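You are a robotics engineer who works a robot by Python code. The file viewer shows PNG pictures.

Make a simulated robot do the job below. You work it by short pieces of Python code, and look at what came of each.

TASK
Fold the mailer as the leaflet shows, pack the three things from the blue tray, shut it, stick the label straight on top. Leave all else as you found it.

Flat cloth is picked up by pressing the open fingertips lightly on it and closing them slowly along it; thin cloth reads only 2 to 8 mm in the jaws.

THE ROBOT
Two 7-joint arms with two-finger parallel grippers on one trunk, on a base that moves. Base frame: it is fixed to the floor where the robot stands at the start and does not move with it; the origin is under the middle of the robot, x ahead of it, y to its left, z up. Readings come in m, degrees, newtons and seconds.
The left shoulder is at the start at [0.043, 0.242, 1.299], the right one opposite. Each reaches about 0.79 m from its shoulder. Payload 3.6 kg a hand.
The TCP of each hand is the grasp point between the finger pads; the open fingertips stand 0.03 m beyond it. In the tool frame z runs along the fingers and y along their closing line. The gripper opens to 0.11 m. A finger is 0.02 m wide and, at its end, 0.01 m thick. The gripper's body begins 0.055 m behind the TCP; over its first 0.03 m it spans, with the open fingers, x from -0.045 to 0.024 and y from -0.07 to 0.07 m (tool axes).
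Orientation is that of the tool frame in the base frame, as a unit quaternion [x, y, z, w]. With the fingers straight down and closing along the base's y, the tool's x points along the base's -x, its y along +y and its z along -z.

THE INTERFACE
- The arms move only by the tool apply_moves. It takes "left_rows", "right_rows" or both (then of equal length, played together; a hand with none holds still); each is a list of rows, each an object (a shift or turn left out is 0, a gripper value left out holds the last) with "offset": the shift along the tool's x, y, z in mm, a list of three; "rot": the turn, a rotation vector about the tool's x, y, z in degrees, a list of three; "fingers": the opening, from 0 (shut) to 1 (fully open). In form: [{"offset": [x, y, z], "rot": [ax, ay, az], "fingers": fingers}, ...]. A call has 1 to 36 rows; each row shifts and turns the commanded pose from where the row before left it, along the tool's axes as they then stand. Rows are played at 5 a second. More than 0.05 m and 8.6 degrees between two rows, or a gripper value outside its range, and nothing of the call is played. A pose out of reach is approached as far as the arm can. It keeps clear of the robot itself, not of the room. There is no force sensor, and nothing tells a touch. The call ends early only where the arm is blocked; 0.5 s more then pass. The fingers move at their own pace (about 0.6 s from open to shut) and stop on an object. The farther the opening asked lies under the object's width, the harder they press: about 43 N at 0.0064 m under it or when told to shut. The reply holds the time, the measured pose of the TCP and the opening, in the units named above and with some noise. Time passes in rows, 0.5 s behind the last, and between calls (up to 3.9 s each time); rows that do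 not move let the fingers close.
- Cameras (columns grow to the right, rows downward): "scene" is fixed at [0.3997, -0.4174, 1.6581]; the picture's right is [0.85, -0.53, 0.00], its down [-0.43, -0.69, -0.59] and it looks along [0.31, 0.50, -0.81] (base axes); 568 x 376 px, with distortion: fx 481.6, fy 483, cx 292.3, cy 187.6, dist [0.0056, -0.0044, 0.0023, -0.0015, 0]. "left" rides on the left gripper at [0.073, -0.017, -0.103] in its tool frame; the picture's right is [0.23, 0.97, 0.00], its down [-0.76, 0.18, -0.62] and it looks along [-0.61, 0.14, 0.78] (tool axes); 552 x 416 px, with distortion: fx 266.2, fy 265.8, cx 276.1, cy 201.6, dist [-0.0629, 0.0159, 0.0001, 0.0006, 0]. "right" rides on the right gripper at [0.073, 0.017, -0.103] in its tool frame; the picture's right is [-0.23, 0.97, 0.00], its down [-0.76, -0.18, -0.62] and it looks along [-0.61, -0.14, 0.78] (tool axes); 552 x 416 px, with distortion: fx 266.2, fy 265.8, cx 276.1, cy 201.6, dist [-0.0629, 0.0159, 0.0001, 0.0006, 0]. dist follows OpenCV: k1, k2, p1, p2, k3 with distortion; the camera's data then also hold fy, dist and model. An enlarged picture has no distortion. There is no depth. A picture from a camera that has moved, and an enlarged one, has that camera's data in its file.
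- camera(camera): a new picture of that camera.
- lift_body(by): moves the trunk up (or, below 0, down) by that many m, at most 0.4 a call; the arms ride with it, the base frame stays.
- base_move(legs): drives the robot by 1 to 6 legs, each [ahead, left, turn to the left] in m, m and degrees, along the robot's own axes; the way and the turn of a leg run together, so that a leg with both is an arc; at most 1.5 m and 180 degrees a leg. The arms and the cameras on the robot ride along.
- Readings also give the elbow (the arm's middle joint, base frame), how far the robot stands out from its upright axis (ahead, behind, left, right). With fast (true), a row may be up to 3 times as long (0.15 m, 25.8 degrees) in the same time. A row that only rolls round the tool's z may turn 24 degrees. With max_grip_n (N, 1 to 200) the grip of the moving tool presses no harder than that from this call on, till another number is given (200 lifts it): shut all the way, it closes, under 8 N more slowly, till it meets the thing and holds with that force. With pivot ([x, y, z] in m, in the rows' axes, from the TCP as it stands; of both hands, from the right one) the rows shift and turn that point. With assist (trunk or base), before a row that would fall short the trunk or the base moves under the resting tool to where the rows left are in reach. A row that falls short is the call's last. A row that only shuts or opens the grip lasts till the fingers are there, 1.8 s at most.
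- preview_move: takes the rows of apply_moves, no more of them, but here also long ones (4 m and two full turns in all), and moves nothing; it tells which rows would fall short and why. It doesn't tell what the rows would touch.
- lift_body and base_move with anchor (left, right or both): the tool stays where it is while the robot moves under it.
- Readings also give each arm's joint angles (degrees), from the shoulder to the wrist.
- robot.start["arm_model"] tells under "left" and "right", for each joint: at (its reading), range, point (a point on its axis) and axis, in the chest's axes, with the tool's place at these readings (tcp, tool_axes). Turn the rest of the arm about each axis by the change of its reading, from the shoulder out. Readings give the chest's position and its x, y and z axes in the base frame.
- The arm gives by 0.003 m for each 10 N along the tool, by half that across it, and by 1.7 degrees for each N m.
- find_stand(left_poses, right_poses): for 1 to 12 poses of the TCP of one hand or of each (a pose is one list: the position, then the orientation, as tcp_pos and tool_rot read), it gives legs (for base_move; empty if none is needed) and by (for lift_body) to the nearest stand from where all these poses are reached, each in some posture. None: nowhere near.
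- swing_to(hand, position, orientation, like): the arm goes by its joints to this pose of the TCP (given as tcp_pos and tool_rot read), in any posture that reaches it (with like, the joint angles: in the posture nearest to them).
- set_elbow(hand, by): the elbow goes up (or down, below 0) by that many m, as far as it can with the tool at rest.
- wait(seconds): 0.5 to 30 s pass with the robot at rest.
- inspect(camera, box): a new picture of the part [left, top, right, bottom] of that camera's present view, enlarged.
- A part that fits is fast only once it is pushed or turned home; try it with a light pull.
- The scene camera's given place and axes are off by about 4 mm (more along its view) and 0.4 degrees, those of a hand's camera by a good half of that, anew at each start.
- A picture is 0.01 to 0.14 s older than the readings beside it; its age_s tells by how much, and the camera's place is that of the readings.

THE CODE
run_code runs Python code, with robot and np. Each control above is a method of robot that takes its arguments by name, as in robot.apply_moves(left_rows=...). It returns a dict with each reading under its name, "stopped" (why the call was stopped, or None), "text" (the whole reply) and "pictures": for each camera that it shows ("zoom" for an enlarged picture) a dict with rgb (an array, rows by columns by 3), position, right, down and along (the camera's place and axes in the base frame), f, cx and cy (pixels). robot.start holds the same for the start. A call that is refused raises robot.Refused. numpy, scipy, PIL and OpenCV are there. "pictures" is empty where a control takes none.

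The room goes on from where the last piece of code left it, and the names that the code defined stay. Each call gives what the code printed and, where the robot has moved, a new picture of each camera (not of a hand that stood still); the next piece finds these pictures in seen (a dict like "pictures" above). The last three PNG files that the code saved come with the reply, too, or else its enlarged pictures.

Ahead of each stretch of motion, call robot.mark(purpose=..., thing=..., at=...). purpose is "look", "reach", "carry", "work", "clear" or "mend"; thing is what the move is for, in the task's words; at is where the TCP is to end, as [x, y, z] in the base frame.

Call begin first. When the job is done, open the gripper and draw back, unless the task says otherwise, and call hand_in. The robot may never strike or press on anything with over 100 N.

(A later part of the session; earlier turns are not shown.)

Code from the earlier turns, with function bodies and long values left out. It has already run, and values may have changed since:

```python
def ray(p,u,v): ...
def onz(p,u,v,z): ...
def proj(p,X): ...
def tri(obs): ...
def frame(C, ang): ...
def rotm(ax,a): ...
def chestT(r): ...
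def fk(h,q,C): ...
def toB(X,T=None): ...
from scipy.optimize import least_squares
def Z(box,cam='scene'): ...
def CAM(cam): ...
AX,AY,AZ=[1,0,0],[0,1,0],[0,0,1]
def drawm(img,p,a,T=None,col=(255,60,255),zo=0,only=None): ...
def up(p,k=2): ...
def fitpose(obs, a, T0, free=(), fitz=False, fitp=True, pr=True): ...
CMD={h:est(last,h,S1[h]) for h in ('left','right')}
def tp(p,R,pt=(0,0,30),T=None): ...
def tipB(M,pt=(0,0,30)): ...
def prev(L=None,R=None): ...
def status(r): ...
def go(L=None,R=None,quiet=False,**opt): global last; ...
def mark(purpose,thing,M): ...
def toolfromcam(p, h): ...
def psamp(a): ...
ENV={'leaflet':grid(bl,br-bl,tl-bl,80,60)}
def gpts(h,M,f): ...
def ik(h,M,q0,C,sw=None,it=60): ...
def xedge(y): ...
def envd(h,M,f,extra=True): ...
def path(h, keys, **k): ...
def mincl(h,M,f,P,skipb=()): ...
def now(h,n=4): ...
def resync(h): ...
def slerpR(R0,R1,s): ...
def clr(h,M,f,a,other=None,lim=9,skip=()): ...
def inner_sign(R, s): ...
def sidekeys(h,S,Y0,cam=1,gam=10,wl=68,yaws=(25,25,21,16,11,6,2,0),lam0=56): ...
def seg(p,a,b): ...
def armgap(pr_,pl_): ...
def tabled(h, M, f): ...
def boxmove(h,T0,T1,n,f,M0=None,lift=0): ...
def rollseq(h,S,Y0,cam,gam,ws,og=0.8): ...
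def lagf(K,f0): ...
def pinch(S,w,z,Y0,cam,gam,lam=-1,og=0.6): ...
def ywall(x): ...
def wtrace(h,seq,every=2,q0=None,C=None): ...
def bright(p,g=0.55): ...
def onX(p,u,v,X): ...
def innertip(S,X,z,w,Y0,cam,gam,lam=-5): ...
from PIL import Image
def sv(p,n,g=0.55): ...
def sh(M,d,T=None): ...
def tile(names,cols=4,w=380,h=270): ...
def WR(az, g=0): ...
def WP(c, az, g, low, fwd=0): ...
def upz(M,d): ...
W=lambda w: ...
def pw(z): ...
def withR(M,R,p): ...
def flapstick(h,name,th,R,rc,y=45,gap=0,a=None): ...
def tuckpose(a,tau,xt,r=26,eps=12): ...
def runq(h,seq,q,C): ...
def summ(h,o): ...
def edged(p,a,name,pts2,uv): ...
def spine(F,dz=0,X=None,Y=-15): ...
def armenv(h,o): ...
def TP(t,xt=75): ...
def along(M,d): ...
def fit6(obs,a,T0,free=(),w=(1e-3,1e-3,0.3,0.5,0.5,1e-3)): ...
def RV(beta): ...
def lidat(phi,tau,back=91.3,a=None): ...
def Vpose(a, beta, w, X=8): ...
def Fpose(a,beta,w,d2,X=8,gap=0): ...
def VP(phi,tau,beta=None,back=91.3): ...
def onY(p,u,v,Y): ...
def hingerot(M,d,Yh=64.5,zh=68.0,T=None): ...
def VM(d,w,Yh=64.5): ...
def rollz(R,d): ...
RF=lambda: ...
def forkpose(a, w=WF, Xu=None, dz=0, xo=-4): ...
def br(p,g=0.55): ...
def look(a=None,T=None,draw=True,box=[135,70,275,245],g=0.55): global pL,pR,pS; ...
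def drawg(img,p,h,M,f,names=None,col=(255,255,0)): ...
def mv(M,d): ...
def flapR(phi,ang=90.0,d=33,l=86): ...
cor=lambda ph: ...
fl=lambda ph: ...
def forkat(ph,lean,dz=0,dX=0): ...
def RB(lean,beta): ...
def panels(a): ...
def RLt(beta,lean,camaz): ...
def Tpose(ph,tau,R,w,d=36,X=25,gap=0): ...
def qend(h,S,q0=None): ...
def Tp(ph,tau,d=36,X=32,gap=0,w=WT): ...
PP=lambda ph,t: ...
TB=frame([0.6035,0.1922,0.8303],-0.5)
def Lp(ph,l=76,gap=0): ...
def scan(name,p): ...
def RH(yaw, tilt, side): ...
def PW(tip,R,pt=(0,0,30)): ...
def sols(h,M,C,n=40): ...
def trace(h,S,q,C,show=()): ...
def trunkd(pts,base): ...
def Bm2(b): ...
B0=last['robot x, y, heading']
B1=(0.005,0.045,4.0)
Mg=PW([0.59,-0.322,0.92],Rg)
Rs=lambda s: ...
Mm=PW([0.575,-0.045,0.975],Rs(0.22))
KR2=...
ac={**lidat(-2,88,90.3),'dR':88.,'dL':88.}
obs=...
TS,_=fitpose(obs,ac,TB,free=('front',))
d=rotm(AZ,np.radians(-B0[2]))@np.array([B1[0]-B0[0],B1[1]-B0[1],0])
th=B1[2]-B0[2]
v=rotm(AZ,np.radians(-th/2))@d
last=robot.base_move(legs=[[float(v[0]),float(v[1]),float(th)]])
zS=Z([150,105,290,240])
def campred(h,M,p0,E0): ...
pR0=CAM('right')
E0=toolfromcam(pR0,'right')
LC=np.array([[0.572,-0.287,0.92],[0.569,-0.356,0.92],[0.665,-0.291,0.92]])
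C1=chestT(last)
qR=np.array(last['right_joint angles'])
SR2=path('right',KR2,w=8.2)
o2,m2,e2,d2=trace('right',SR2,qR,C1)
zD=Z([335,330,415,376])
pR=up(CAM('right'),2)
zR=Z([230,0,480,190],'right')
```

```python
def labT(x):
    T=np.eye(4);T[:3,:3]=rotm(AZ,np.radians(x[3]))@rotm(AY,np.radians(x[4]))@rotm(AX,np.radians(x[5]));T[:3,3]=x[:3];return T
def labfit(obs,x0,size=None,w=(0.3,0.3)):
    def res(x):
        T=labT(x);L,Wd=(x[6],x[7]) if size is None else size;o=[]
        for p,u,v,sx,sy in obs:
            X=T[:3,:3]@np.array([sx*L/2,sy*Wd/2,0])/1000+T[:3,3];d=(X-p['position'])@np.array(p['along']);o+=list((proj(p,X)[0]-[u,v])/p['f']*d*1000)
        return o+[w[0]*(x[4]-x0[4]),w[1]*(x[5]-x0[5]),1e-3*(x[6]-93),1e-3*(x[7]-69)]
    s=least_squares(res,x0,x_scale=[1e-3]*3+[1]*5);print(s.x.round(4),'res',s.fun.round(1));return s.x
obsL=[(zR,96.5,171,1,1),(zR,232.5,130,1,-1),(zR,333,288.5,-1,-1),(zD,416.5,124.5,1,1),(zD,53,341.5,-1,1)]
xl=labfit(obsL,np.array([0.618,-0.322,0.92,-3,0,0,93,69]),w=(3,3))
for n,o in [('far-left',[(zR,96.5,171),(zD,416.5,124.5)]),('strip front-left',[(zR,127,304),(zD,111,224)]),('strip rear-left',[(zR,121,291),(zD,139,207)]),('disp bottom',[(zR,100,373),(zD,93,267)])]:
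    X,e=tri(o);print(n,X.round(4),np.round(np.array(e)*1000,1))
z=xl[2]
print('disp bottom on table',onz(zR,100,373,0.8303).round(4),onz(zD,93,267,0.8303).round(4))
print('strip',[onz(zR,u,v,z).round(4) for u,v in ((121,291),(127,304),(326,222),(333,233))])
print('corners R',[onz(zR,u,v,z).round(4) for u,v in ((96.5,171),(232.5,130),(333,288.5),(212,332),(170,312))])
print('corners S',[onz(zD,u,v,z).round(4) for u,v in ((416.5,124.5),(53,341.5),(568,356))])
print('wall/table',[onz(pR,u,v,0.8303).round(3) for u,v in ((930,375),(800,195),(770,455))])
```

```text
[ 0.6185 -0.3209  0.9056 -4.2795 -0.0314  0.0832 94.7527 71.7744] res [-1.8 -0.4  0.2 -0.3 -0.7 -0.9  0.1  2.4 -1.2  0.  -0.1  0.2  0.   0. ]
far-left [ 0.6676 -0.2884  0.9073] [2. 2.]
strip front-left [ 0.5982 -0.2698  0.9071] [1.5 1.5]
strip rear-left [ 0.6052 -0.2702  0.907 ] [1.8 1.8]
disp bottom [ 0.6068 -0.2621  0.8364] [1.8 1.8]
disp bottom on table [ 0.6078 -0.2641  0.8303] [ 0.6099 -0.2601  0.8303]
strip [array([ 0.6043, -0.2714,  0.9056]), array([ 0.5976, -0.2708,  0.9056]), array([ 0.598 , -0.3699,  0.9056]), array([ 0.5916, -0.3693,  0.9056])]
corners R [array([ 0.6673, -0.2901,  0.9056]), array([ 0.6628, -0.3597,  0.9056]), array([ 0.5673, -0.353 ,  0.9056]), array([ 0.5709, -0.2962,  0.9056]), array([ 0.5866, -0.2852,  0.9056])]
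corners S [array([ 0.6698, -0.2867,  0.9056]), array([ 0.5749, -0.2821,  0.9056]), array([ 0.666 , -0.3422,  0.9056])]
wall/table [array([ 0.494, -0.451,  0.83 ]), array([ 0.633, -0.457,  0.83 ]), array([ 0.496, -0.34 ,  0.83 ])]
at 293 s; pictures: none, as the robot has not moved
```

```python
g_=np.array([(x,y,z) for x in np.linspace(0.597,0.725,14) for y in np.linspace(-0.383,-0.262,13) for z in (0.83,0.85,0.87,0.89,0.904)])
ENV['disp']=g_;ENV['label']=np.array([(x,y,0.904) for x in np.linspace(0.569,0.60,5) for y in np.linspace(-0.354,-0.283,8)])
ENV['post']=np.array([(x,-0.45,z) for x in np.linspace(0.467,0.7,12) for z in np.linspace(0.8,1.3,26)])
ENV['edge']=np.array([(xedge(y)+dx,y,0.8303) for y in np.linspace(-0.45,0.4,60) for dx in (0,0.02,0.04,0.06)])
resync('right')
YL=-3.7;YAW=4
Rg=RH(YAW,0,1);Mg=PW([0.5856,-0.319,0.904],Rg);Mq=along(Mg,-50)
qR=np.array(last['right_joint angles'])
for q0 in ([75,70,-115,110,-40,-70,-110.],[55,70,-92,110,-40,-65,-115.]):
    qq2=ik('right',Mq,np.array(q0),C1)[0];print(qq2.round())
    for s in np.linspace(0,1,9):
        T,pts,_=fk('right',qR+(qq2-qR)*s,C1);print('  ',(T[:3,3]+0.03*T[:3,2]).round(3),{k:v for k,v in envd('right',T,W(34)).items() if k in ('disp','label','post','edge','tray')})
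KR3=[PW([0.54,-0.27,0.952],Rs(0.68)),PW([0.533,-0.303,0.928],Rs(0.84)),Mq]
SR3=path('right',KR3,w=8.2);o,m,e,d=trace('right',SR3+path('right',[Mg],start=Mq),qR,C1)
for (M,f),(q,e,pts) in list(zip(SR3+[(Mg,W(34))]*2,o))[::2]: print((M[:3,3]+0.03*M[:3,2]).round(3),q.round(),{k:v for k,v in envd('right',M,W(34)).items() if k in ('disp','label','post','edge','tray')})
```

```text
[  71.   78. -117.  115.  -43.  -76. -108.]
   [ 0.55  -0.237  0.965] {'tray': 103, 'disp': 79, 'label': 70, 'post': 188, 'edge': 122}
   [ 0.565 -0.257  0.96 ] {'tray': 97, 'disp': 57, 'label': 55, 'post': 167, 'edge': 114}
   [ 0.576 -0.275  0.956] {'tray': 99, 'disp': 40, 'label': 42, 'post': 147, 'edge': 108}
   [ 0.582 -0.292  0.953] {'tray': 102, 'disp': 30, 'label': 29, 'post': 127, 'edge': 94}
   [ 0.583 -0.306  0.949] {'tray': 101, 'disp': 24, 'label': 20, 'post': 111, 'edge': 76}
   [ 0.579 -0.315  0.943] {'tray': 103, 'disp': 22, 'label': 13, 'post': 100, 'edge': 59}
   [ 0.57  -0.321  0.935] {'tray': 110, 'disp': 26, 'label': 4, 'post': 90, 'edge': 45}
   [ 0.556 -0.323  0.922] {'tray': 115, 'disp': 40, 'label': 13, 'post': 80, 'edge': 40}
   [ 0.536 -0.322  0.904] {'tray': 120, 'disp': 61, 'label': 37, 'post': 78, 'edge': 42}
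[  51.   80.  -94.  114.  -46.  -71. -111.]
   [ 0.55  -0.237  0.965] {'tray': 103, 'disp': 79, 'label': 70, 'post': 188, 'edge': 122}
   [ 0.565 -0.253  0.957] {'tray': 94, 'disp': 57, 'label': 53, 'post': 171, 'edge': 111}
   [ 0.575 -0.269  0.951] {'tray': 92, 'disp': 39, 'label': 42, 'post': 152, 'edge': 103}
   [ 0.581 -0.286  0.946] {'tray': 94, 'disp': 26, 'label': 27, 'post': 132, 'edge': 90}
   [ 0.582 -0.3    0.942] {'tray': 98, 'disp': 21, 'label': 14, 'post': 115, 'edge': 73}
   [ 0.578 -0.312  0.937] {'tray': 101, 'disp': 20, 'label': 7, 'post': 102, 'edge': 56}
   [ 0.569 -0.319  0.931] {'tray': 109, 'disp': 27, 'label': 0, 'post': 91, 'edge': 43}
   [ 0.555 -0.322  0.92 ] {'tray': 113, 'disp': 41, 'label': 14, 'post': 81, 'edge': 40}
   [ 0.536 -0.322  0.904] {'tray': 120, 'disp': 61, 'label': 37, 'post': 78, 'edge': 42}
[ 0.546 -0.249  0.961] [  96.   59. -111.  133.   54. -119.  -48.] {'tray': 100, 'disp': 73, 'label': 65, 'post': 175, 'edge': 115}
[ 0.54  -0.27   0.952] [  95.   63. -118.  134.   37. -115.  -58.] {'tray': 99, 'disp': 64, 'label': 51, 'post': 152, 'edge': 101}
[ 0.536 -0.285  0.942] [  96.   66. -127.  133.   21. -110.  -69.] {'tray': 103, 'disp': 62, 'label': 39, 'post': 134, 'edge': 88}
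[ 0.533 -0.298  0.933] [  97.   68. -137.  130.    5. -104.  -78.] {'tray': 104, 'disp': 62, 'label': 36, 'post': 120, 'edge': 76}
[ 0.533 -0.308  0.923] [ 100.   69. -145.  126.   -9.  -99.  -85.] {'tray': 107, 'disp': 63, 'label': 35, 'post': 106, 'edge': 63}
[ 0.534 -0.316  0.914] [ 102.   69. -152.  120.  -21.  -95.  -90.] {'tray': 113, 'disp': 63, 'label': 36, 'post': 91, 'edge': 51}
[ 0.536 -0.322  0.904] [ 104.   67. -159.  115.  -31.  -93.  -94.] {'tray': 120, 'disp': 61, 'label': 37, 'post': 78, 'edge': 42}
[ 0.586 -0.319  0.904] [ 103.   61. -155.  107.  -27.  -88.  -92.] {'tray': 109, 'disp': 12, 'label': 17, 'post': 76, 'edge': 14}
at 293 s; pictures: none, as the robot has not moved
```

```python
prev(None,SR3)
mark('reach','label',Mg)
r=go(None,SR3)
pR=up(CAM('right'),2);sv(pR,'a.png',0.75)
zR=Z([190,20,370,200],'right');sv(zR,'b.png',0.8)
ER=now('right',6);print(ER[:3,3]+0.03*ER[:3,2],ER[:3,:3].round(3))
```

```text
right_rows 13 max step 14.7 7.4
every row is in reach
left tip [-71.3  26.2 136.9] aim [-71.9  27.5 135.4] drot [ 0.1 -0.1 -0. ] w 0.0 elbow [0.3322, 0.4288, 1.0909] q [78.9, 26.4, -47.4, 54.7, 123.9, -110.8, 129.5]
right tip [515.8 -65.5  73.8] aim [515.3 -63.3  73.7] drot [ 0.   0.  -0.3] w 0.034 elbow [0.1932, -0.4837, 1.1221] q [76.4, 77.6, -123.6, 114.4, -41.7, -78.1, -106.3]
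t 296.5 stopped None chest [0.0615, 0.049, 1.1761] out [0.697, 0.306, 0.436, 0.611]
[ 0.5339 -0.3219  0.9049] [[-0.064  0.001  0.998]
 [ 0.998  0.001  0.064]
 [-0.001  1.    -0.001]]
at 296 s; pictures: scene, right, a.png, b.png
```

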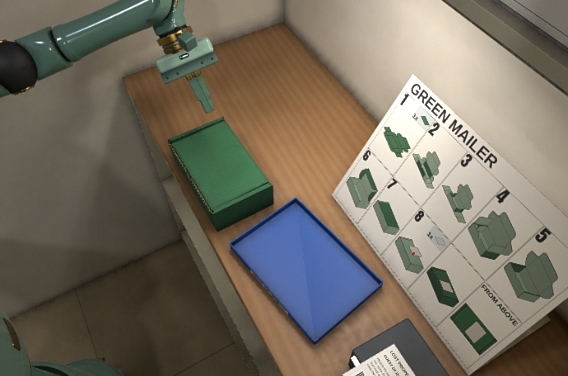

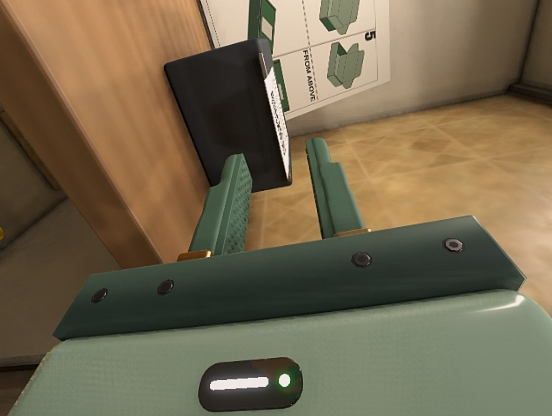

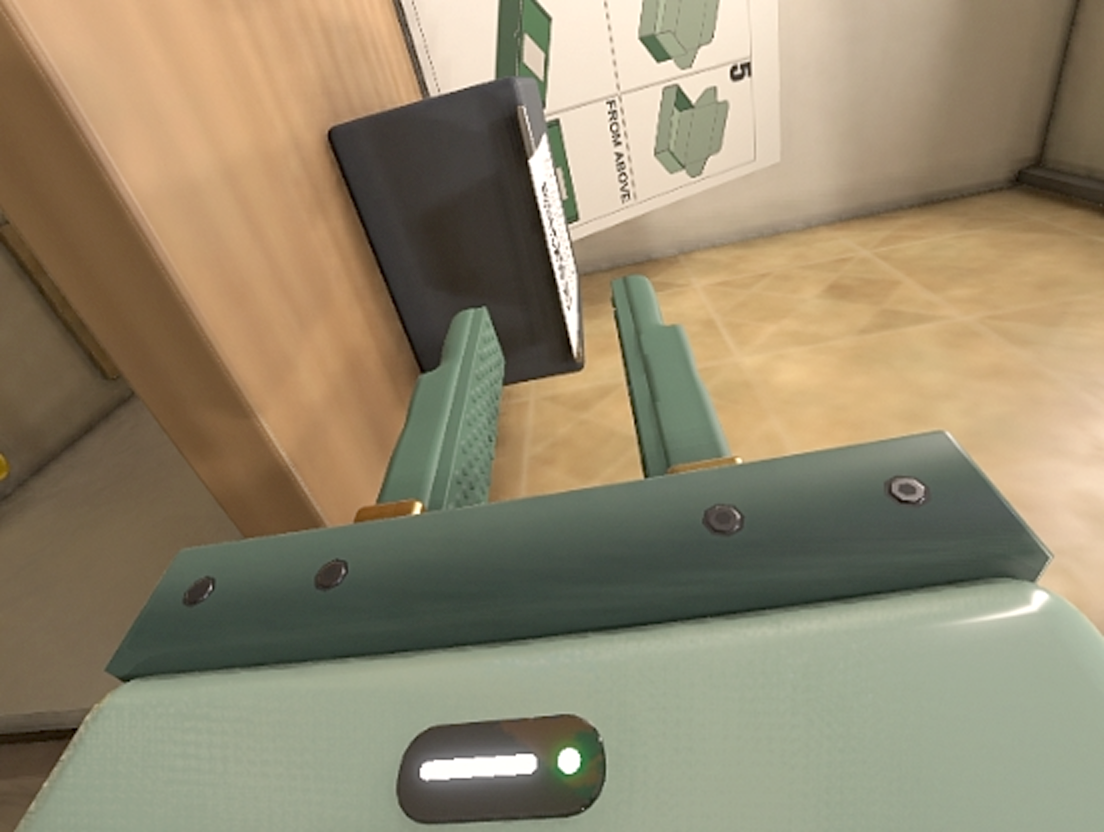

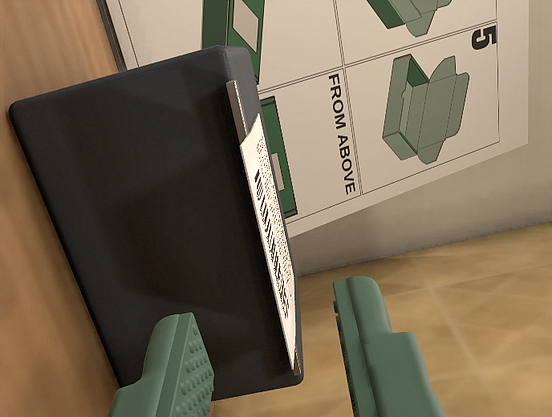

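```python
zR1=obsL[0][0]
obs2=[(zR,239,146,-1,1),(zR,294,369,-1,-1),(zR,259,113,1,1)]
xl2=labfit(obsL[:3]+obs2,xl,w=(2,2))
xl3=labfit(obsL+obs2,xl,w=(2,2))
E=toolfromcam(zR,'right')
for pt in [(10,-17,30),(10,17,30),(-10,-17,30),(10,-17,28.5),(10,17,28.5)]: print(pt,proj(zR,E[:3,:3]@np.array(pt)/1000+E[:3,3])[0].round(1))
T=labT(xl2)
for sx,sy in ((-1,1),(-1,-1),(1,1),(1,-1)):
    X=T[:3,:3]@np.array([sx*xl2[6]/2,sy*xl2[7]/2,0])/1000+T[:3,3];print(X.round(4),((X-ER[:3,3])@ER[:3,:3]*1000).round(1))
zF=Z([225,130,325,205],'right');sv(zF,'a.png',0.7)
```

```text
[ 0.6173 -0.3221  0.9053 -3.3944 -0.3106  0.0624 95.7263 69.5178] res [ 0.2  0.1 -0.3 -0.1  0.4 -0.1  0.7 -0.4 -0.3 -0.1 -0.6  0.2 -0.6 -0.
  0.   0. ]
[ 0.6186 -0.3218  0.9052 -3.7023 -0.2847  0.299  95.0063 71.3234] res [-1.1 -0.4  0.1 -0.5 -0.1 -1.1  0.4  3.1 -0.7  1.9  0.4 -2.2 -0.5 -0.4
 -0.8 -0.9 -0.5  0.4  0.   0. ]
(10, -17, 30) [194.5 307.7]
(10, 17, 30) [329.5 278.6]
(-10, -17, 30) [217.  372.8]
(10, -17, 28.5) [194.  310.6]
(10, 17, 28.5) [330.  281.3]
[ 0.5716 -0.2845  0.9051] [34.9  0.3 70. ]
[ 0.5675 -0.3539  0.905 ] [-34.1   0.1  61.5]
[ 0.6672 -0.2902  0.9056] [ 23.1   0.9 165. ]
[ 0.663  -0.3596  0.9055] [-45.9   0.8 156.5]
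at 296 s; pictures: a.png
```

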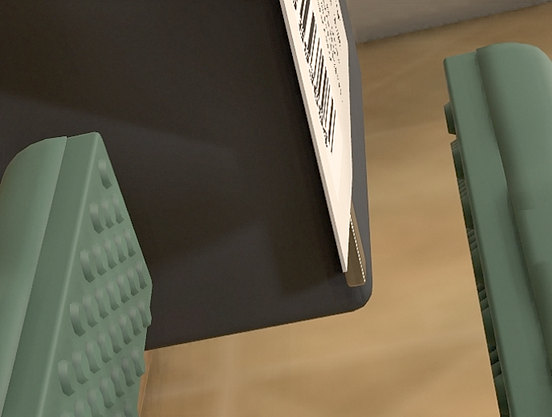

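```python
resync('right')
M0=CMD['right'].copy();Mg=mv(M0,[-0.5,-0.3,51.5])
S=path('right',[(mv(M0,[0,0,16]),W(34),1),(mv(M0,[-0.3,-0.2,36]),W(26),1),(mv(M0,[-0.5,-0.3,48]),W(20),1),(Mg,W(14),1),(Mg,W(8),1),(Mg,0,1)])
print(envd('right',Mg,W(14)))
mark('reach','label',Mg)
r=go(None,S)
pR=up(CAM('right'),2);sv(pR,'a.png',0.75)
zF=Z([215,70,335,215],'right');sv(zF,'b.png',0.7)
zD2=Z([320,320,420,376]);sv(zD2,'c.png',0.9)
```

```text
{'leaflet': 194, 'tray': 112, 'lwall': 863, 'items': 133, 'disp': 12, 'label': 7, 'post': 77, 'edge': 14}
left tip [-71.3  26.3 136.8] aim [-71.9  27.5 135.4] drot [ 0.1 -0.1 -0. ] w 0.0 elbow [0.3305, 0.4282, 1.0923] q [78.9, 26.4, -47.4, 54.7, 123.9, -110.8, 129.5]
right tip [512.8 -15.8  76.1] aim [511.8 -13.9  74. ] drot [ 0.2 -0.   0.2] w 0.0001 elbow [0.2218, -0.473, 1.1139] q [78.3, 72.4, -120.4, 107.2, -39.6, -72.3, -107.2]
t 298.5 stopped None chest [0.0616, 0.049, 1.1761] out [0.697, 0.306, 0.436, 0.602]
at 298 s; pictures: scene, right, a.png, b.png, c.png
```

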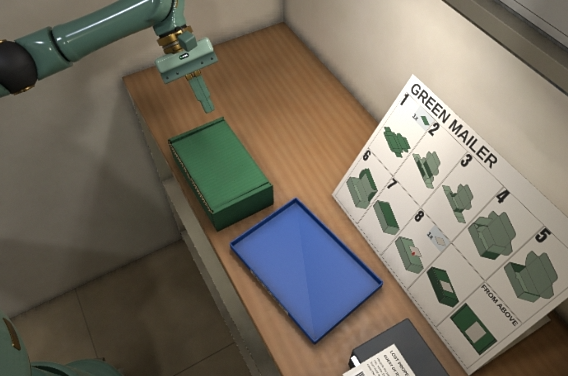

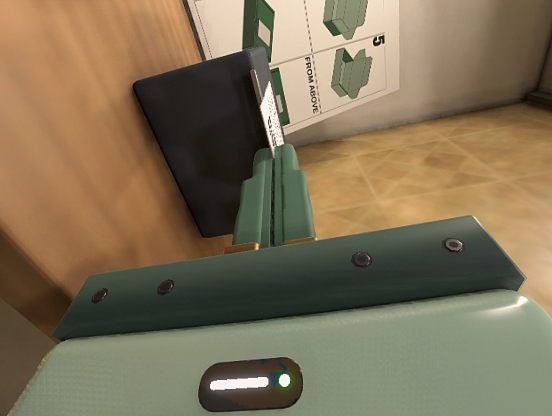

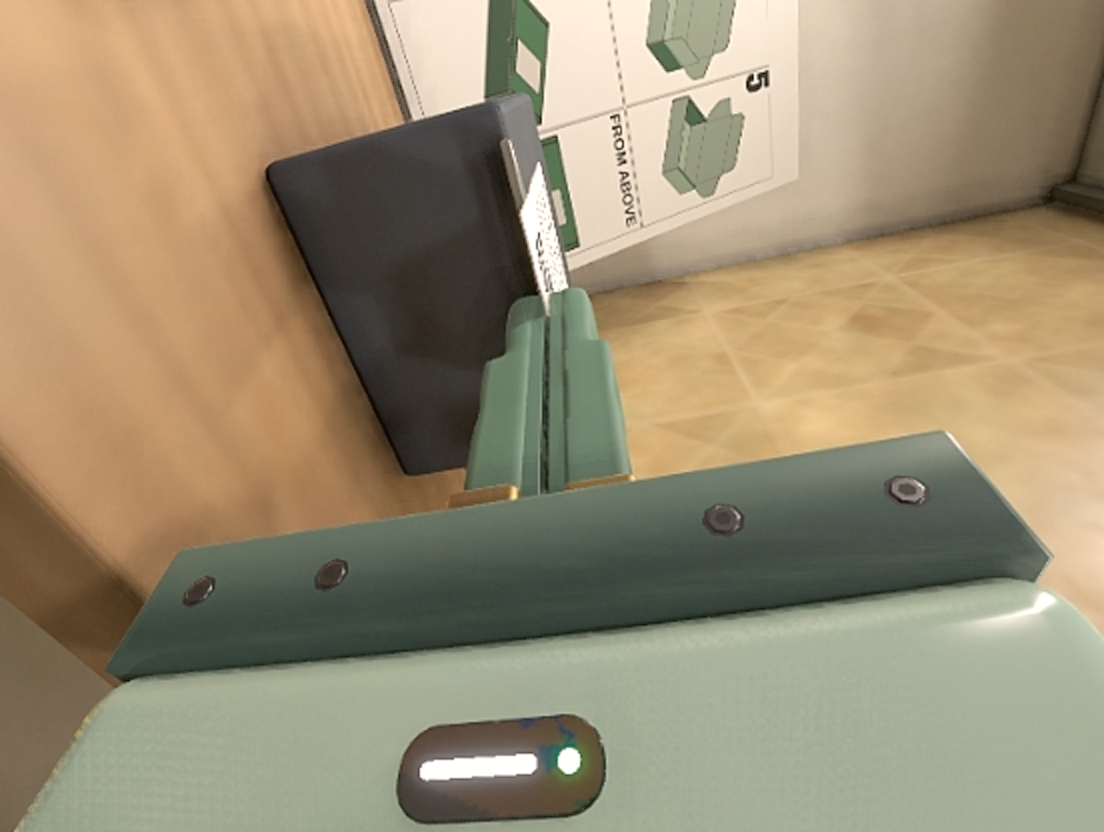

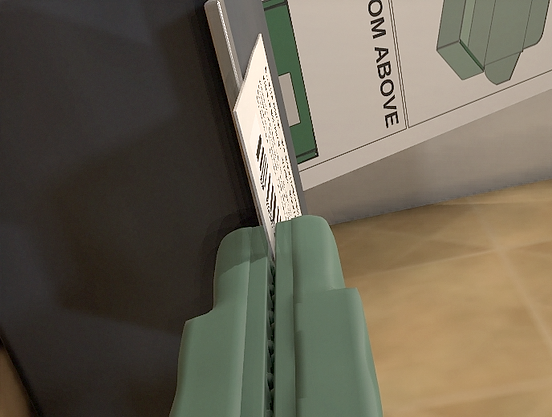

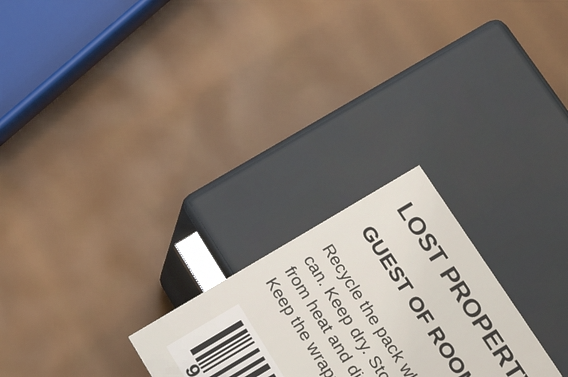

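```python
Eg=now('right',8);TL0=labT(np.r_[xl2[:3],-3.55,0,0]);LinT=np.linalg.inv(Eg)@TL0
print((LinT[:3,3]*1000).round(1),LinT[:3,:3].round(3))
def about(M,c,ax,d):
    G=np.eye(4);G[:3,:3]=rotm(ax,np.radians(d));G[:3,3]=c-G[:3,:3]@c;return G@M
def shw(M,d): M=M.copy();M[:3,3]+=np.array(d,float)/1000;return M
M0=CMD['right'].copy();cf=TL0[:3,3]+TL0[:3,0]*0.048;ax=TL0[:3,1]
S=[(shw(about(M0,cf,ax,d),[dx,0,dz]),0) for d,dx,dz in ((1.5,0,0.3),(4,-0.5,1),(7.5,-2,3),(11,-6,8),(14,-13,16))]
mark('work','label',S[-1][0])
r=go(None,S)
pR=up(CAM('right'),2);sv(pR,'a.png',0.75)
zF=Z([215,70,335,215],'right');sv(zF,'b.png',0.7)
zD2=Z([320,320,420,376]);sv(zD2,'c.png',0.9)
```

```text
[-5.9 -1.1 64.3] [[-0.128  0.992 -0.004]
 [-0.     0.004  1.   ]
 [ 0.992  0.128 -0.   ]]
left tip [-71.3  26.3 136.8] aim [-71.9  27.5 135.4] drot [ 0.1 -0.1 -0. ] w 0.0 elbow [0.3305, 0.4282, 1.0923] q [78.9, 26.4, -47.4, 54.7, 123.9, -110.8, 129.5]
right tip [512.4 -26.4 109.8] aim [512.  -24.7 109.4] drot [0.2 0.  0.1] w 0.0001 elbow [0.174, -0.4922, 1.1539] q [90.9, 83.4, -119.3, 120.4, -22.4, -50.4, -134.0]
t 299.9 stopped None chest [0.0616, 0.049, 1.1761] out [0.697, 0.306, 0.435, 0.616]
at 300 s; pictures: scene, right, a.png, b.png, c.png
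```

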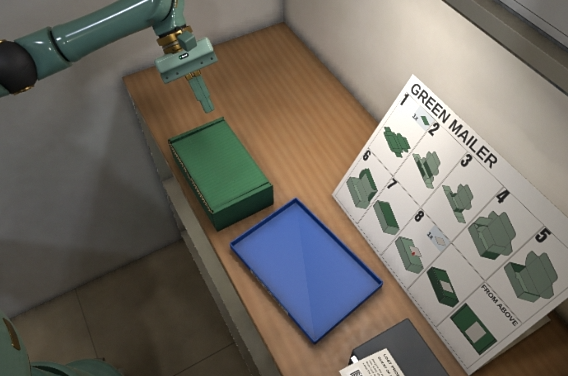

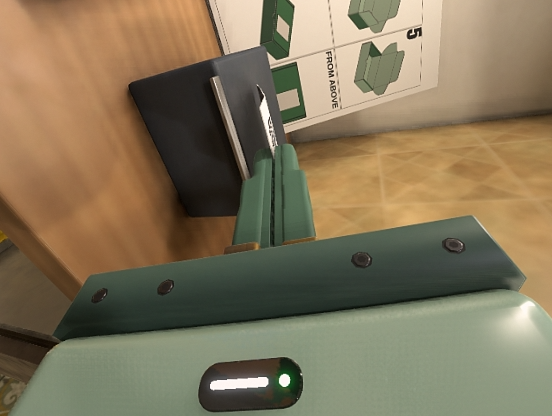

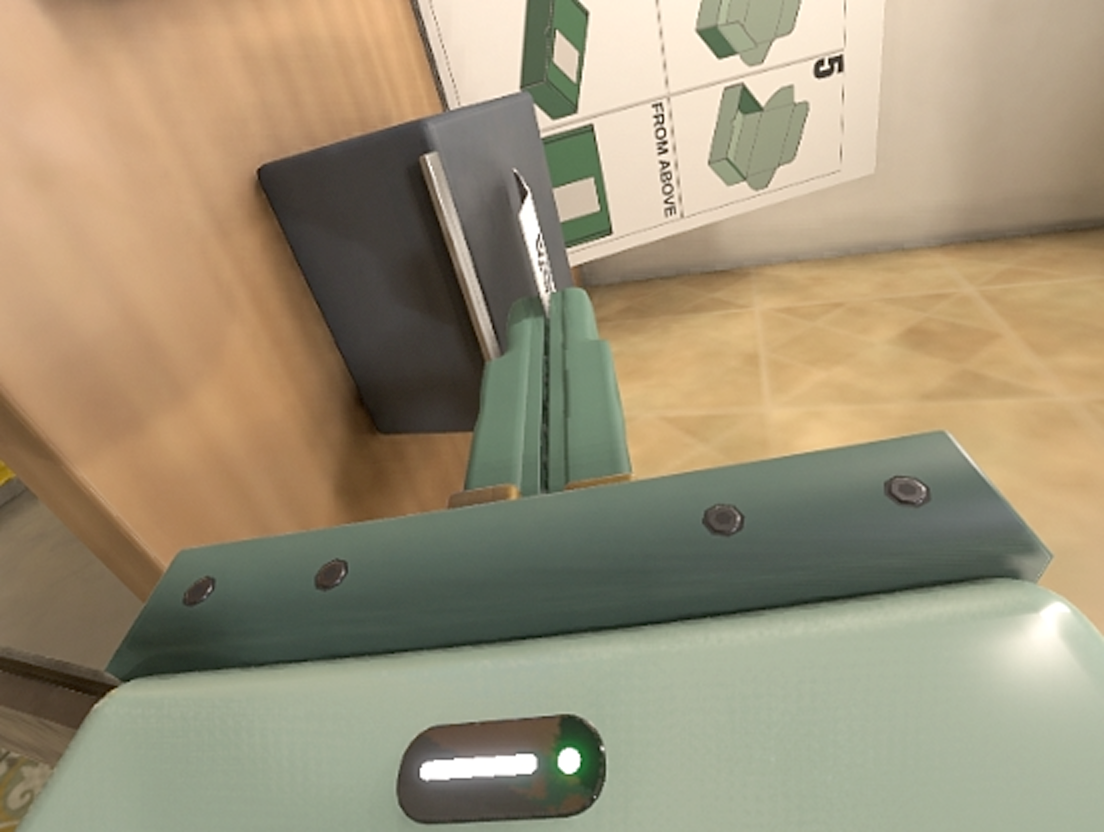

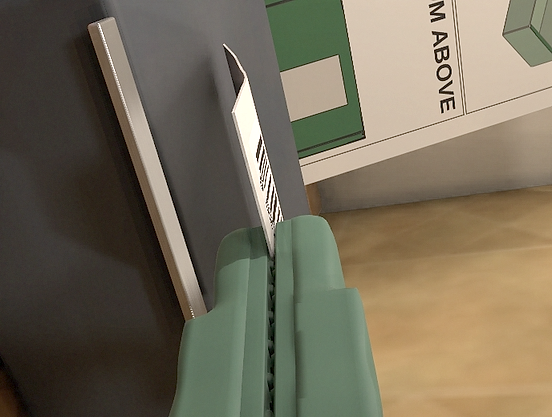

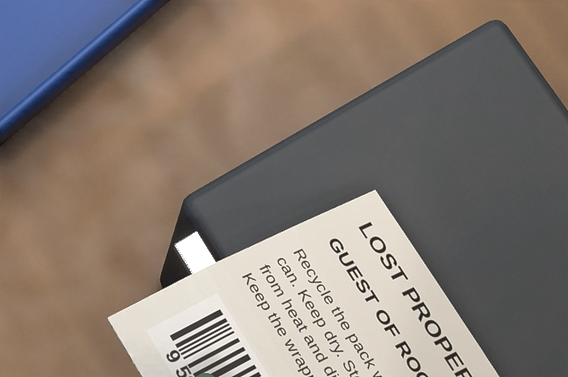

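```python
Eh=now('right',8)
def inT(X,E): return ((X-E[:3,3])@E[:3,:3]*1000).round(1)
for n,o in [('far-left',[(zF,223,44),(zD2,376,190)]),('near-left',[(zF,233,112),(zD2,107,316)])]:
    X,e=tri(o);print(n,X.round(4),np.round(np.array(e)*1000,1),inT(X,Eh))
# right camera alone: cut the ray with the label's left-edge plane
TL=Eh@LinT
for n,(u,v) in [('far-left',(223,44)),('bend',(246,78)),('near-left',(233,112))]:
    o,d=ray(zF,u,v);nrm=TL[:3,1];p0=TL[:3,3]+nrm*0.0348;X=o+d*((p0-o)@nrm)/(d@nrm);print(n,X.round(4),inT(X,TL))
zG=Z([255,78,285,118],'right');sv(zG,'a.png',0.7)
```

```text
far-left [ 0.6537 -0.2889  0.9091] [2.6 2.6] [ 24.8 -10.5 116.9]
near-left [ 0.5644 -0.2838  0.9426] [2.7 2.7] [36.6  0.1 22.7]
far-left [ 0.6528 -0.2913  0.9086] [ 47.6  34.8 -10.3]
bend [ 0.5909 -0.2874  0.9355] [-19.1  34.8   0.8]
near-left [ 0.561  -0.2856  0.9429] [-49.9  34.8   0.6]
at 300 s; pictures: a.png
```

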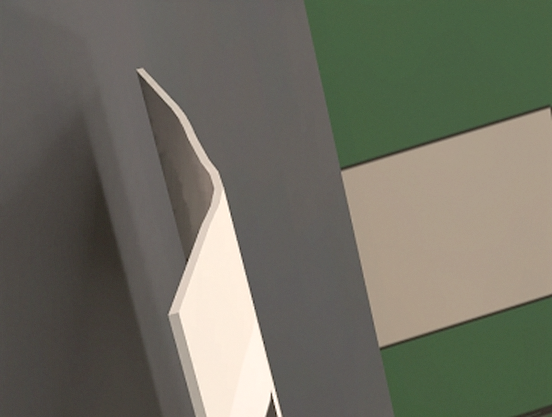

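```python
resync('right')
TB=frame([0.6030,0.1925,0.8303],-0.6)
LL=95.7;LW=69.5;LX=19.4;LY=-0.5
zl=lambda Y: 68.25-(63.7-Y)*np.tan(np.radians(2.0))
sf=((np.linalg.inv(LinT)@np.array([0,0,0.03,1]))[:3]*1000);print('fingertip in label frame',sf)
def Lpose(Yf,zf,tilt,X=LX,dyaw=0):
    # label frame with the point on its centre line at the fingertips put at (X,Yf,zf)
    R=TB[:3,:3]@rotm(AZ,np.radians(90+dyaw))@rotm(AY,np.radians(tilt))
    return tp([X,Yf,zf],R,(sf[0],0,0))@np.linalg.inv(LinT)
FARL=np.array([LL/2-0.5,0,-10.8])
def farpt(M): T=M@LinT;return toB(T[:3,:3]@FARL/1000+T[:3,3])
def hover(gap,tilt=16,**k):
    M=Lpose(0,100,tilt,**k);f=farpt(M);return sh(M,[0,LY+LL/2-f[1],zl(47)+gap-f[2]])
Mh=hover(12);print(tipB(Mh),farpt(Mh))
M0=CMD['right']
KC=[(shw(M0,[-4,10,14]),0,1),(PW([0.565,-0.23,0.975],slerpR(M0[:3,:3],Mh[:3,:3],0.25)),0,3),(sh(Mh,[110,-6,28]),0,8),(sh(Mh,[20,-1,9]),0,3),(Mh,0,2)]
SC=path('right',KC);C1=chestT(last)
o,m,e,d=trace('right',SC+[(Lpose(-30,81,16),0)],np.array(last['right_joint angles']),C1)
Pb=np.vstack(list(psamp(ac).values()));PLh=gpts('left',CMD['left'],0)
for (M,f),(q,e_,pts) in list(zip(SC,o))[::2]: print(tipB(M).round(),farpt(M).round(),q.round(),pts[3].round(2),mincl('right',M,0,Pb),mincl('right',M,0,PLh),round(trunkd(pts,B1),2))
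print(o[-1][0].round(),m,e);prev(None,SC)
```

```text
fingertip in label frame [-34.8097   1.4667   1.1118]
[ 17.9333 -28.3436 113.7635] [19.4    47.35   79.6668]
[503. -28. 123.] [508.  48.  92.] [  92.   84. -119.  124.  -18.  -51. -138.] [ 0.17 -0.49  1.15] (329.2, 'cam') (501.7, 'cam') 0.51
[453. -33. 141.] [458.  44. 110.] [  94.   79. -117.  130.   -6.  -61. -142.] [ 0.2  -0.49  1.15] (292.8, 'cam') (454.4, 'cam') 0.47
[393. -34. 145.] [397.  43. 112.] [  92.   69. -116.  133.    3.  -76. -140.] [ 0.25 -0.46  1.14] (244.9, 'cam') (399.1, 'cam') 0.44
[329. -34. 144.] [332.  42. 112.] [  90.   57. -112.  133.   13.  -90. -137.] [ 0.3  -0.42  1.13] (198.1, 'cam') (342.1, 'cam') 0.4
[261. -35. 144.] [264.  41. 111.] [  86.   43. -107.  129.   22. -102. -134.] [ 0.35 -0.37  1.11] (158.0, 'tip-') (284.8, 'cam') 0.37
[193. -35. 143.] [195.  41. 109.] [  83.   31. -103.  123.   29. -110. -133.] [ 0.38 -0.31  1.09] (99.9, 'tip-') (232.6, 'cam') 0.36
[128. -34. 142.] [129.  41. 108.] [  82.   19. -100.  114.   32. -114. -133.] [ 0.39 -0.25  1.08] (65.2, 'tip-') (190.0, 'tip+') 0.35
[ 61. -31. 130.] [62. 45. 96.] [  80.    7. -100.  101.   32. -113. -133.] [ 0.39 -0.18  1.07] (56.1, 'tip-') (124.6, 'tip+') 0.36
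[ 25. -29. 118.] [26. 47. 84.] [  79.   -0. -101.   93.   31. -110. -133.] [ 0.39 -0.14  1.06] (44.2, 'tip-') (91.6, 'tip+') 0.37
[  77.   -3. -104.   87.   28. -107. -131.] 10.85630562956996 4.546782512046992e-05
right_rows 18 max step 34.2 0.3
every row is in reach
at 300 s; pictures: scene
```

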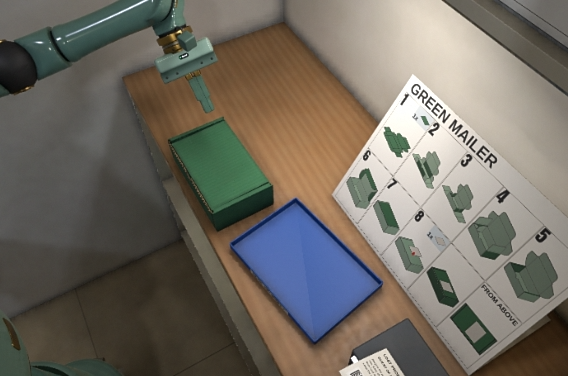

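```python
mark('carry','label',Mh)
r=go(None,SC)
zS=Z([160,110,285,235]);sv(zS,'a.png',0.7)
pL=up(CAM('left'),2);sv(pL,'b.png',0.7)
zF=Z([200,40,340,215],'right');sv(zF,'c.png',0.7)
```

```text
left tip [-70.9  27.2 137.4] aim [-71.7  27.9 135.4] drot [ 0.1 -0.1 -0. ] w 0.0 elbow [0.3344, 0.4303, 1.0897] q [79.1, 26.6, -47.4, 55.1, 124.1, -111.0, 129.9]
right tip [ 19.5 -26.8 114.6] aim [ 17.9 -28.3 113.8] drot [ 0.3  0.3 -0.2] w 0.0001 elbow [0.3865, -0.1357, 1.0618] q [79.4, -1.4, -100.9, 91.0, 31.0, -109.7, -132.6]
t 304.0 stopped None chest [0.0632, 0.0484, 1.175] out [0.697, 0.306, 0.436, 0.297]
at 304 s; pictures: scene, right, a.png, b.png, c.png
```

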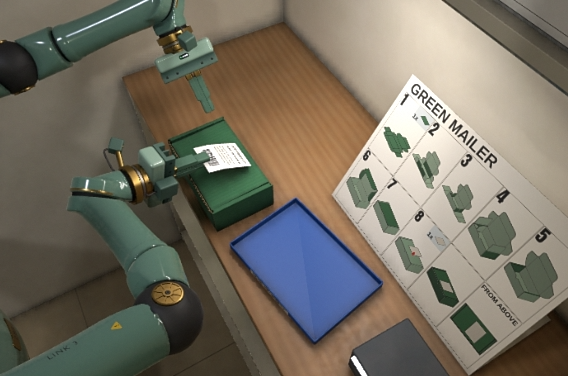

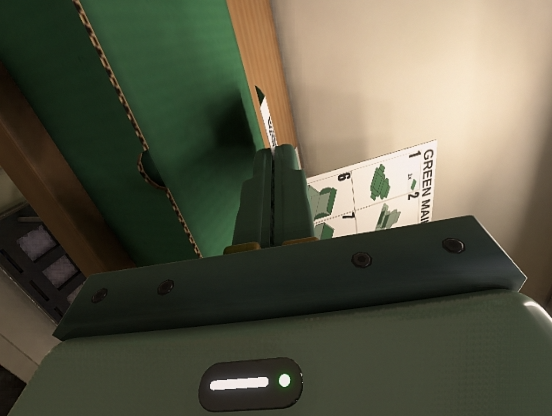

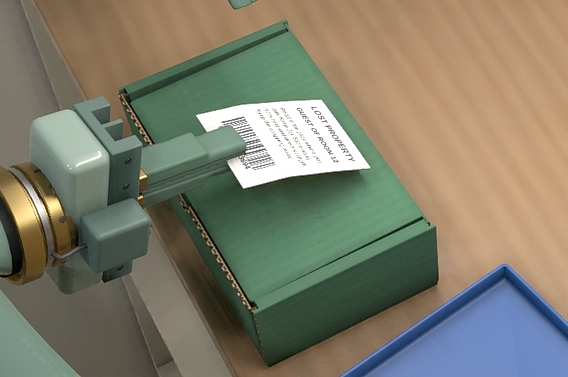

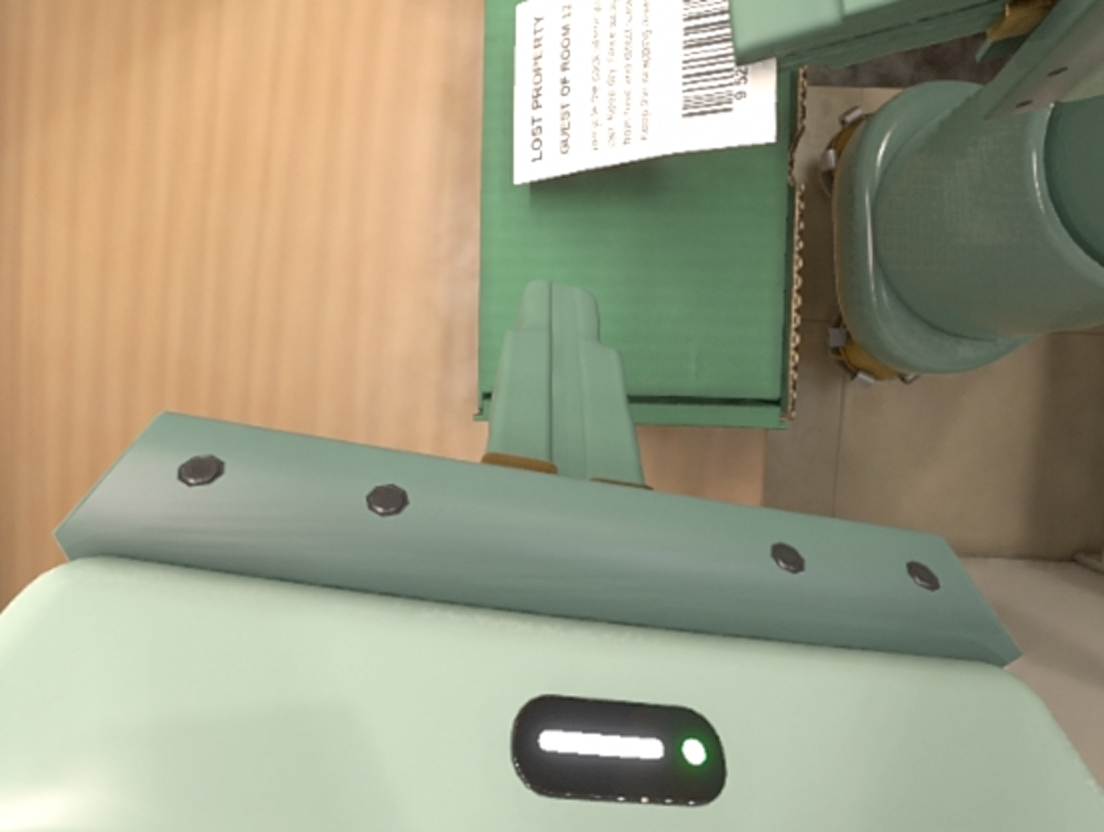

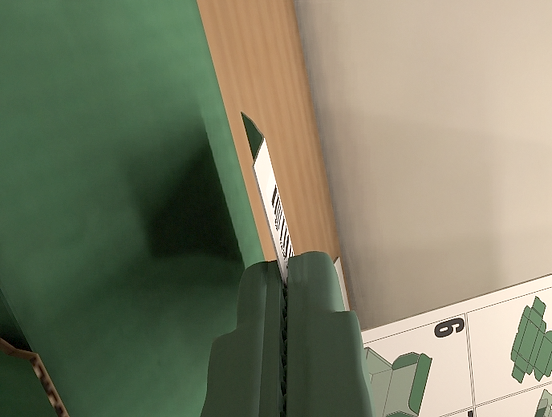

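```python
zL=Z([225,0,425,225],'left');Image.fromarray(bright(zL,0.7)).resize((1104,832),Image.BICUBIC).save('a.png')
Image.fromarray(bright(zS,0.7)).resize((1136,754),Image.BICUBIC).save('b.png');print(zL['rgb'].shape,zS['rgb'].shape)
```

```text
(417, 552, 3) (377, 568, 3)
at 304 s; pictures: a.png, b.png
```

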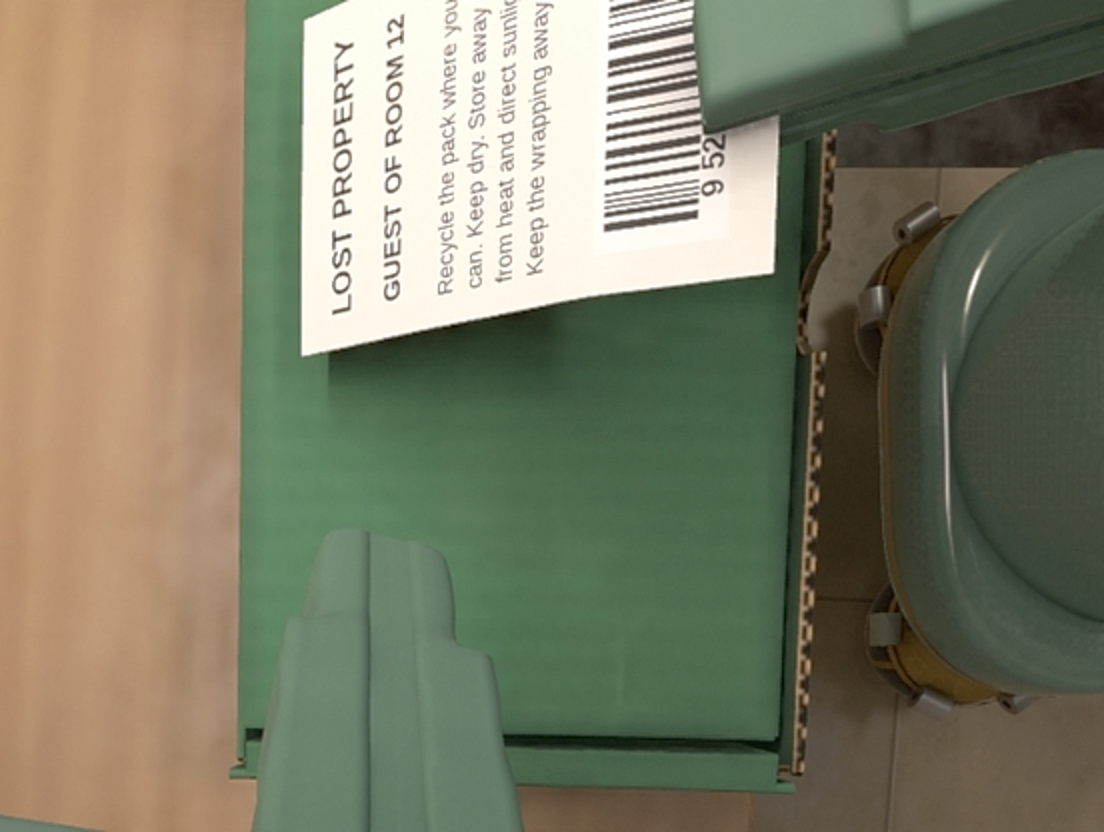

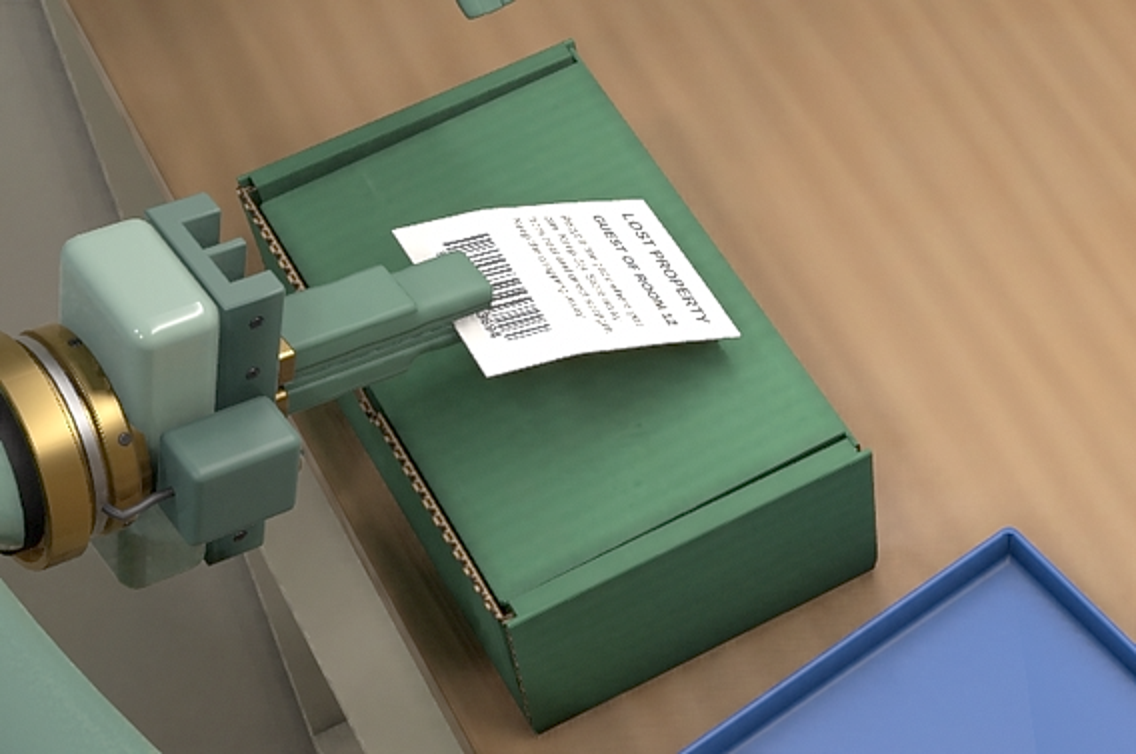

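```python
h=lambda u,v:((u+.5)/2-.5,(v+.5)/2-.5)
oS=[(zS,*h(243,188),'front',-105,-65.5,0),(zS,*h(505,617),'front',105,-65.5,0),(zS,*h(538,733),'base',108.5,-65,-1),(zS,*h(877,565),'base',108.5,65,-1),(zS,*h(872,451),'oR',67,65,-1.15),(zS,*h(570,39),'oL',-67,65,-1.15),(zS,*h(236,179),'oL',-67,-65,-1.15),(zS,*h(509,625),'oR',67,-65,-1.15)]
TS2,_=fitpose(oS,ac,TB,free=('front',),fitz=True)
oL=[(zL,*h(229,777),'oL',-67,65,-1.15),(zL,*h(794,791),'oL',-67,-65,-1.15),(zL,*h(798,773),'front',-105,-65.5,0),(zL,*h(818,353),'front',-10,-65.5,0),(zL,*h(826,245),'front',10,-65.5,0)]
TL2,_=fitpose(oL,ac,TB,free=('front',),fitz=True)
print('hinge line in left cam',[toB(onz(zL,*h(u,v),TL2[2,3]+0.0675),TL2).round(1) for u,v in ((238,728),(241,360),(245,10))])
def rayB(p,uv,T):
    o,d=ray(p,*uv);return toB(o,T),T[:3,:3].T@d
def triB(rs):
    Am=np.zeros((3,3));b=np.zeros(3)
    for o,d in rs: Mx=np.eye(3)-np.outer(d,d);Am+=Mx;b+=Mx@o
    X=np.linalg.solve(Am,b);return X.round(1),[round(float(np.linalg.norm((np.eye(3)-np.outer(d,d))@(X-o))),1) for o,d in rs]
for n,a_,b_ in (('far-left',(643,199),(301,356)),('far-right',(741,335),(303,20)),('near-left',(391,229),(774,273))):
    print(n,triB([rayB(zS,h(*a_),TS2),rayB(zL,h(*b_),TL2)]))
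Eh=now('right',8);T=Eh@LinT
for n,p in (('far-left',(47.4,34.8,-10.8)),('far-right',(47.4,-34.8,-10.8)),('near-left',(-48.5,34.8,0.5)),('near-right',(-48.5,-34.8,0.5))): print('model',n,toB(T[:3,:3]@np.array(p)/1000+T[:3,3]).round(1))
def atz(r,z): o,d=r;return (o+d*(z-o[2])/d[2]).round(1)
print('scene only',[atz(rayB(zS,h(*a_),TS2),z) for a_,z in (((643,199),80),((741,335),80),((391,229),118),((487,377),118))])
print('left only',[atz(rayB(zL,h(*a_),TL2),z) for a_,z in (((301,356),80),((303,20),80),((774,273),118),((778,116),118))])
```

```text
d [ 1.33  2.39  0.23 -1.58] C [0.6043 0.1949 0.8287] ang -0.37 {'front': np.float64(89.3)} res [-0.2  0.   0.3  0.2 -0.3  0.8 -0.1  0.3 -0.5 -0.7  0.2 -0.1  0.3 -0.1
  0.3 -0.4]
d [ 1.51  1.03  0.03 -0.24] C [0.6045 0.1935 0.8301] ang -0.57 {'front': np.float64(88.1)} res [-0.2 -0.1  0.2 -0.   0.1  0.3  0.3 -1.6 -0.4  1.5]
hinge line in left cam [array([-97.2,  62.9,  67.5]), array([-12.7,  63. ,  67.5]), array([63.8, 62.7, 67.5])]
far-left (array([-16.1,  47.5,  80.2]), [0.3, 0.3])
far-right (array([53.3, 47.9, 79.4]), [0.1, 0.1])
near-left (array([-15.8, -39.4, 117.5]), [0.3, 0.3])
model far-left [-15.3  49.6  79.3]
model far-right [54.3 49.4 78.9]
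model near-left [-15.4 -39.6 116.3]
model near-right [ 54.2 -39.8 115.9]
scene only [array([-16.3,  47.8,  80. ]), array([53.7, 47.9, 80. ]), array([-15.6, -39.8, 118. ]), array([ 55.4, -39.7, 118. ])]
left only [array([-16.1,  47.2,  80. ]), array([52.8, 47.7, 80. ]), array([-15.9, -38.9, 118. ]), array([  9.5, -38.4, 118. ])]
at 304 s; pictures: none, as the robot has not moved
```

```python
resync('right');resync('left')
TB=frame([0.6045,0.1935,0.8303],-0.55)
M0=CMD['right'].copy()
SR_=[(sh(M0,[0.5,dy,dz]),0) for dy,dz in ((0,-4),(-0.2,-9),(-0.3,-12.5),(-2.3,-17.5),(-4,-22.5),(-5.1,-27.5),(-5.7,-32))]
RPN=RLt(2,35,0)
def Dab(X,Y,gap): return tp([X,Y,zl(Y)+0.8+gap],RPN,(-10,0,30))
KL=[(Dab(-35,31,50),0,3),(Dab(8,33,26),0,2),(Dab(19,33,11),0,2)]
SL_=path('left',KL)
for (M,f),(M2,f2) in zip(SL_,SR_): print(tipB(M,(-10,0,30)).round(1),tipB(M2).round(1),mincl('left',M,0,gpts('right',M2,0)),clr('right',M2,0,ac,lim=9))
print(qend('left',SL_+[(Dab(19,33,-2),0),(Dab(19,-35,-2),0)]),qend('right',SR_))
mark('carry','label',SR_[-1][0])
r=go(SL_,SR_)
zS=Z([160,110,285,235]);sv(zS,'a.png',0.7)
pL=up(CAM('left'),2);sv(pL,'b.png',0.7)
zF=Z([200,40,340,215],'right');sv(zF,'c.png',0.6)
```

```text
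[-66.7  29.8 128.7] [ 20.  -28.  109.5] (77.5, 'tip+') {}
[-51.9  30.5 124. ] [ 20.  -28.2 104.5] (67.7, 'tip+') {}
[-35.   31.  117.9] [ 20.  -28.3 101. ] (58.3, 'tip+') {}
[-11.3  32.3 106.7] [ 20.  -30.3  96. ] (52.2, 'tip+') {}
[ 8. 33. 94.] [ 20. -32.  91.] (51.2, 'tip+') {}
[15.7 33.1 85.5] [ 20.  -33.1  86. ] (51.0, 'fin+') {}
[19. 33. 79.] [ 20.  -33.7  81.5] (50.7, 'fin+') {'tip-|lid': 6.8, 'fin-|front': 7.0}
(array([ 67.7564,  27.2996, -53.6015,  77.0474, 115.3062, -96.635 ,
       152.2309]), np.float64(19.769141521797422), np.float64(4.527610918372126e-05)) (array([  76.6685,   -2.4931, -104.1417,   87.726 ,   27.7032, -107.909 ,
       -130.1544]), np.float64(20.506884194261847), np.float64(8.671313202495787e-05))
left tip [29.4 31.1 86.5] aim [27.2 32.8 84.7] drot [-0.1 -0.1  0. ] w 0.0 elbow [0.3558, 0.371, 1.0716] q [77.4, 15.4, -52.6, 49.7, 117.0, -100.8, 141.3]
right tip [ 20.7 -33.7  84.3] aim [ 20.  -33.7  81.5] drot [-0.  -0.5 -0.1] w 0.0001 elbow [0.3804, -0.1292, 1.0442] q [76.9, -2.3, -103.7, 88.2, 28.2, -108.3, -130.9]
t 305.8 stopped None chest [0.0632, 0.0483, 1.175] out [0.699, 0.306, 0.379, 0.298]
at 306 s; pictures: scene, right, left, a.png, b.png, c.png
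```

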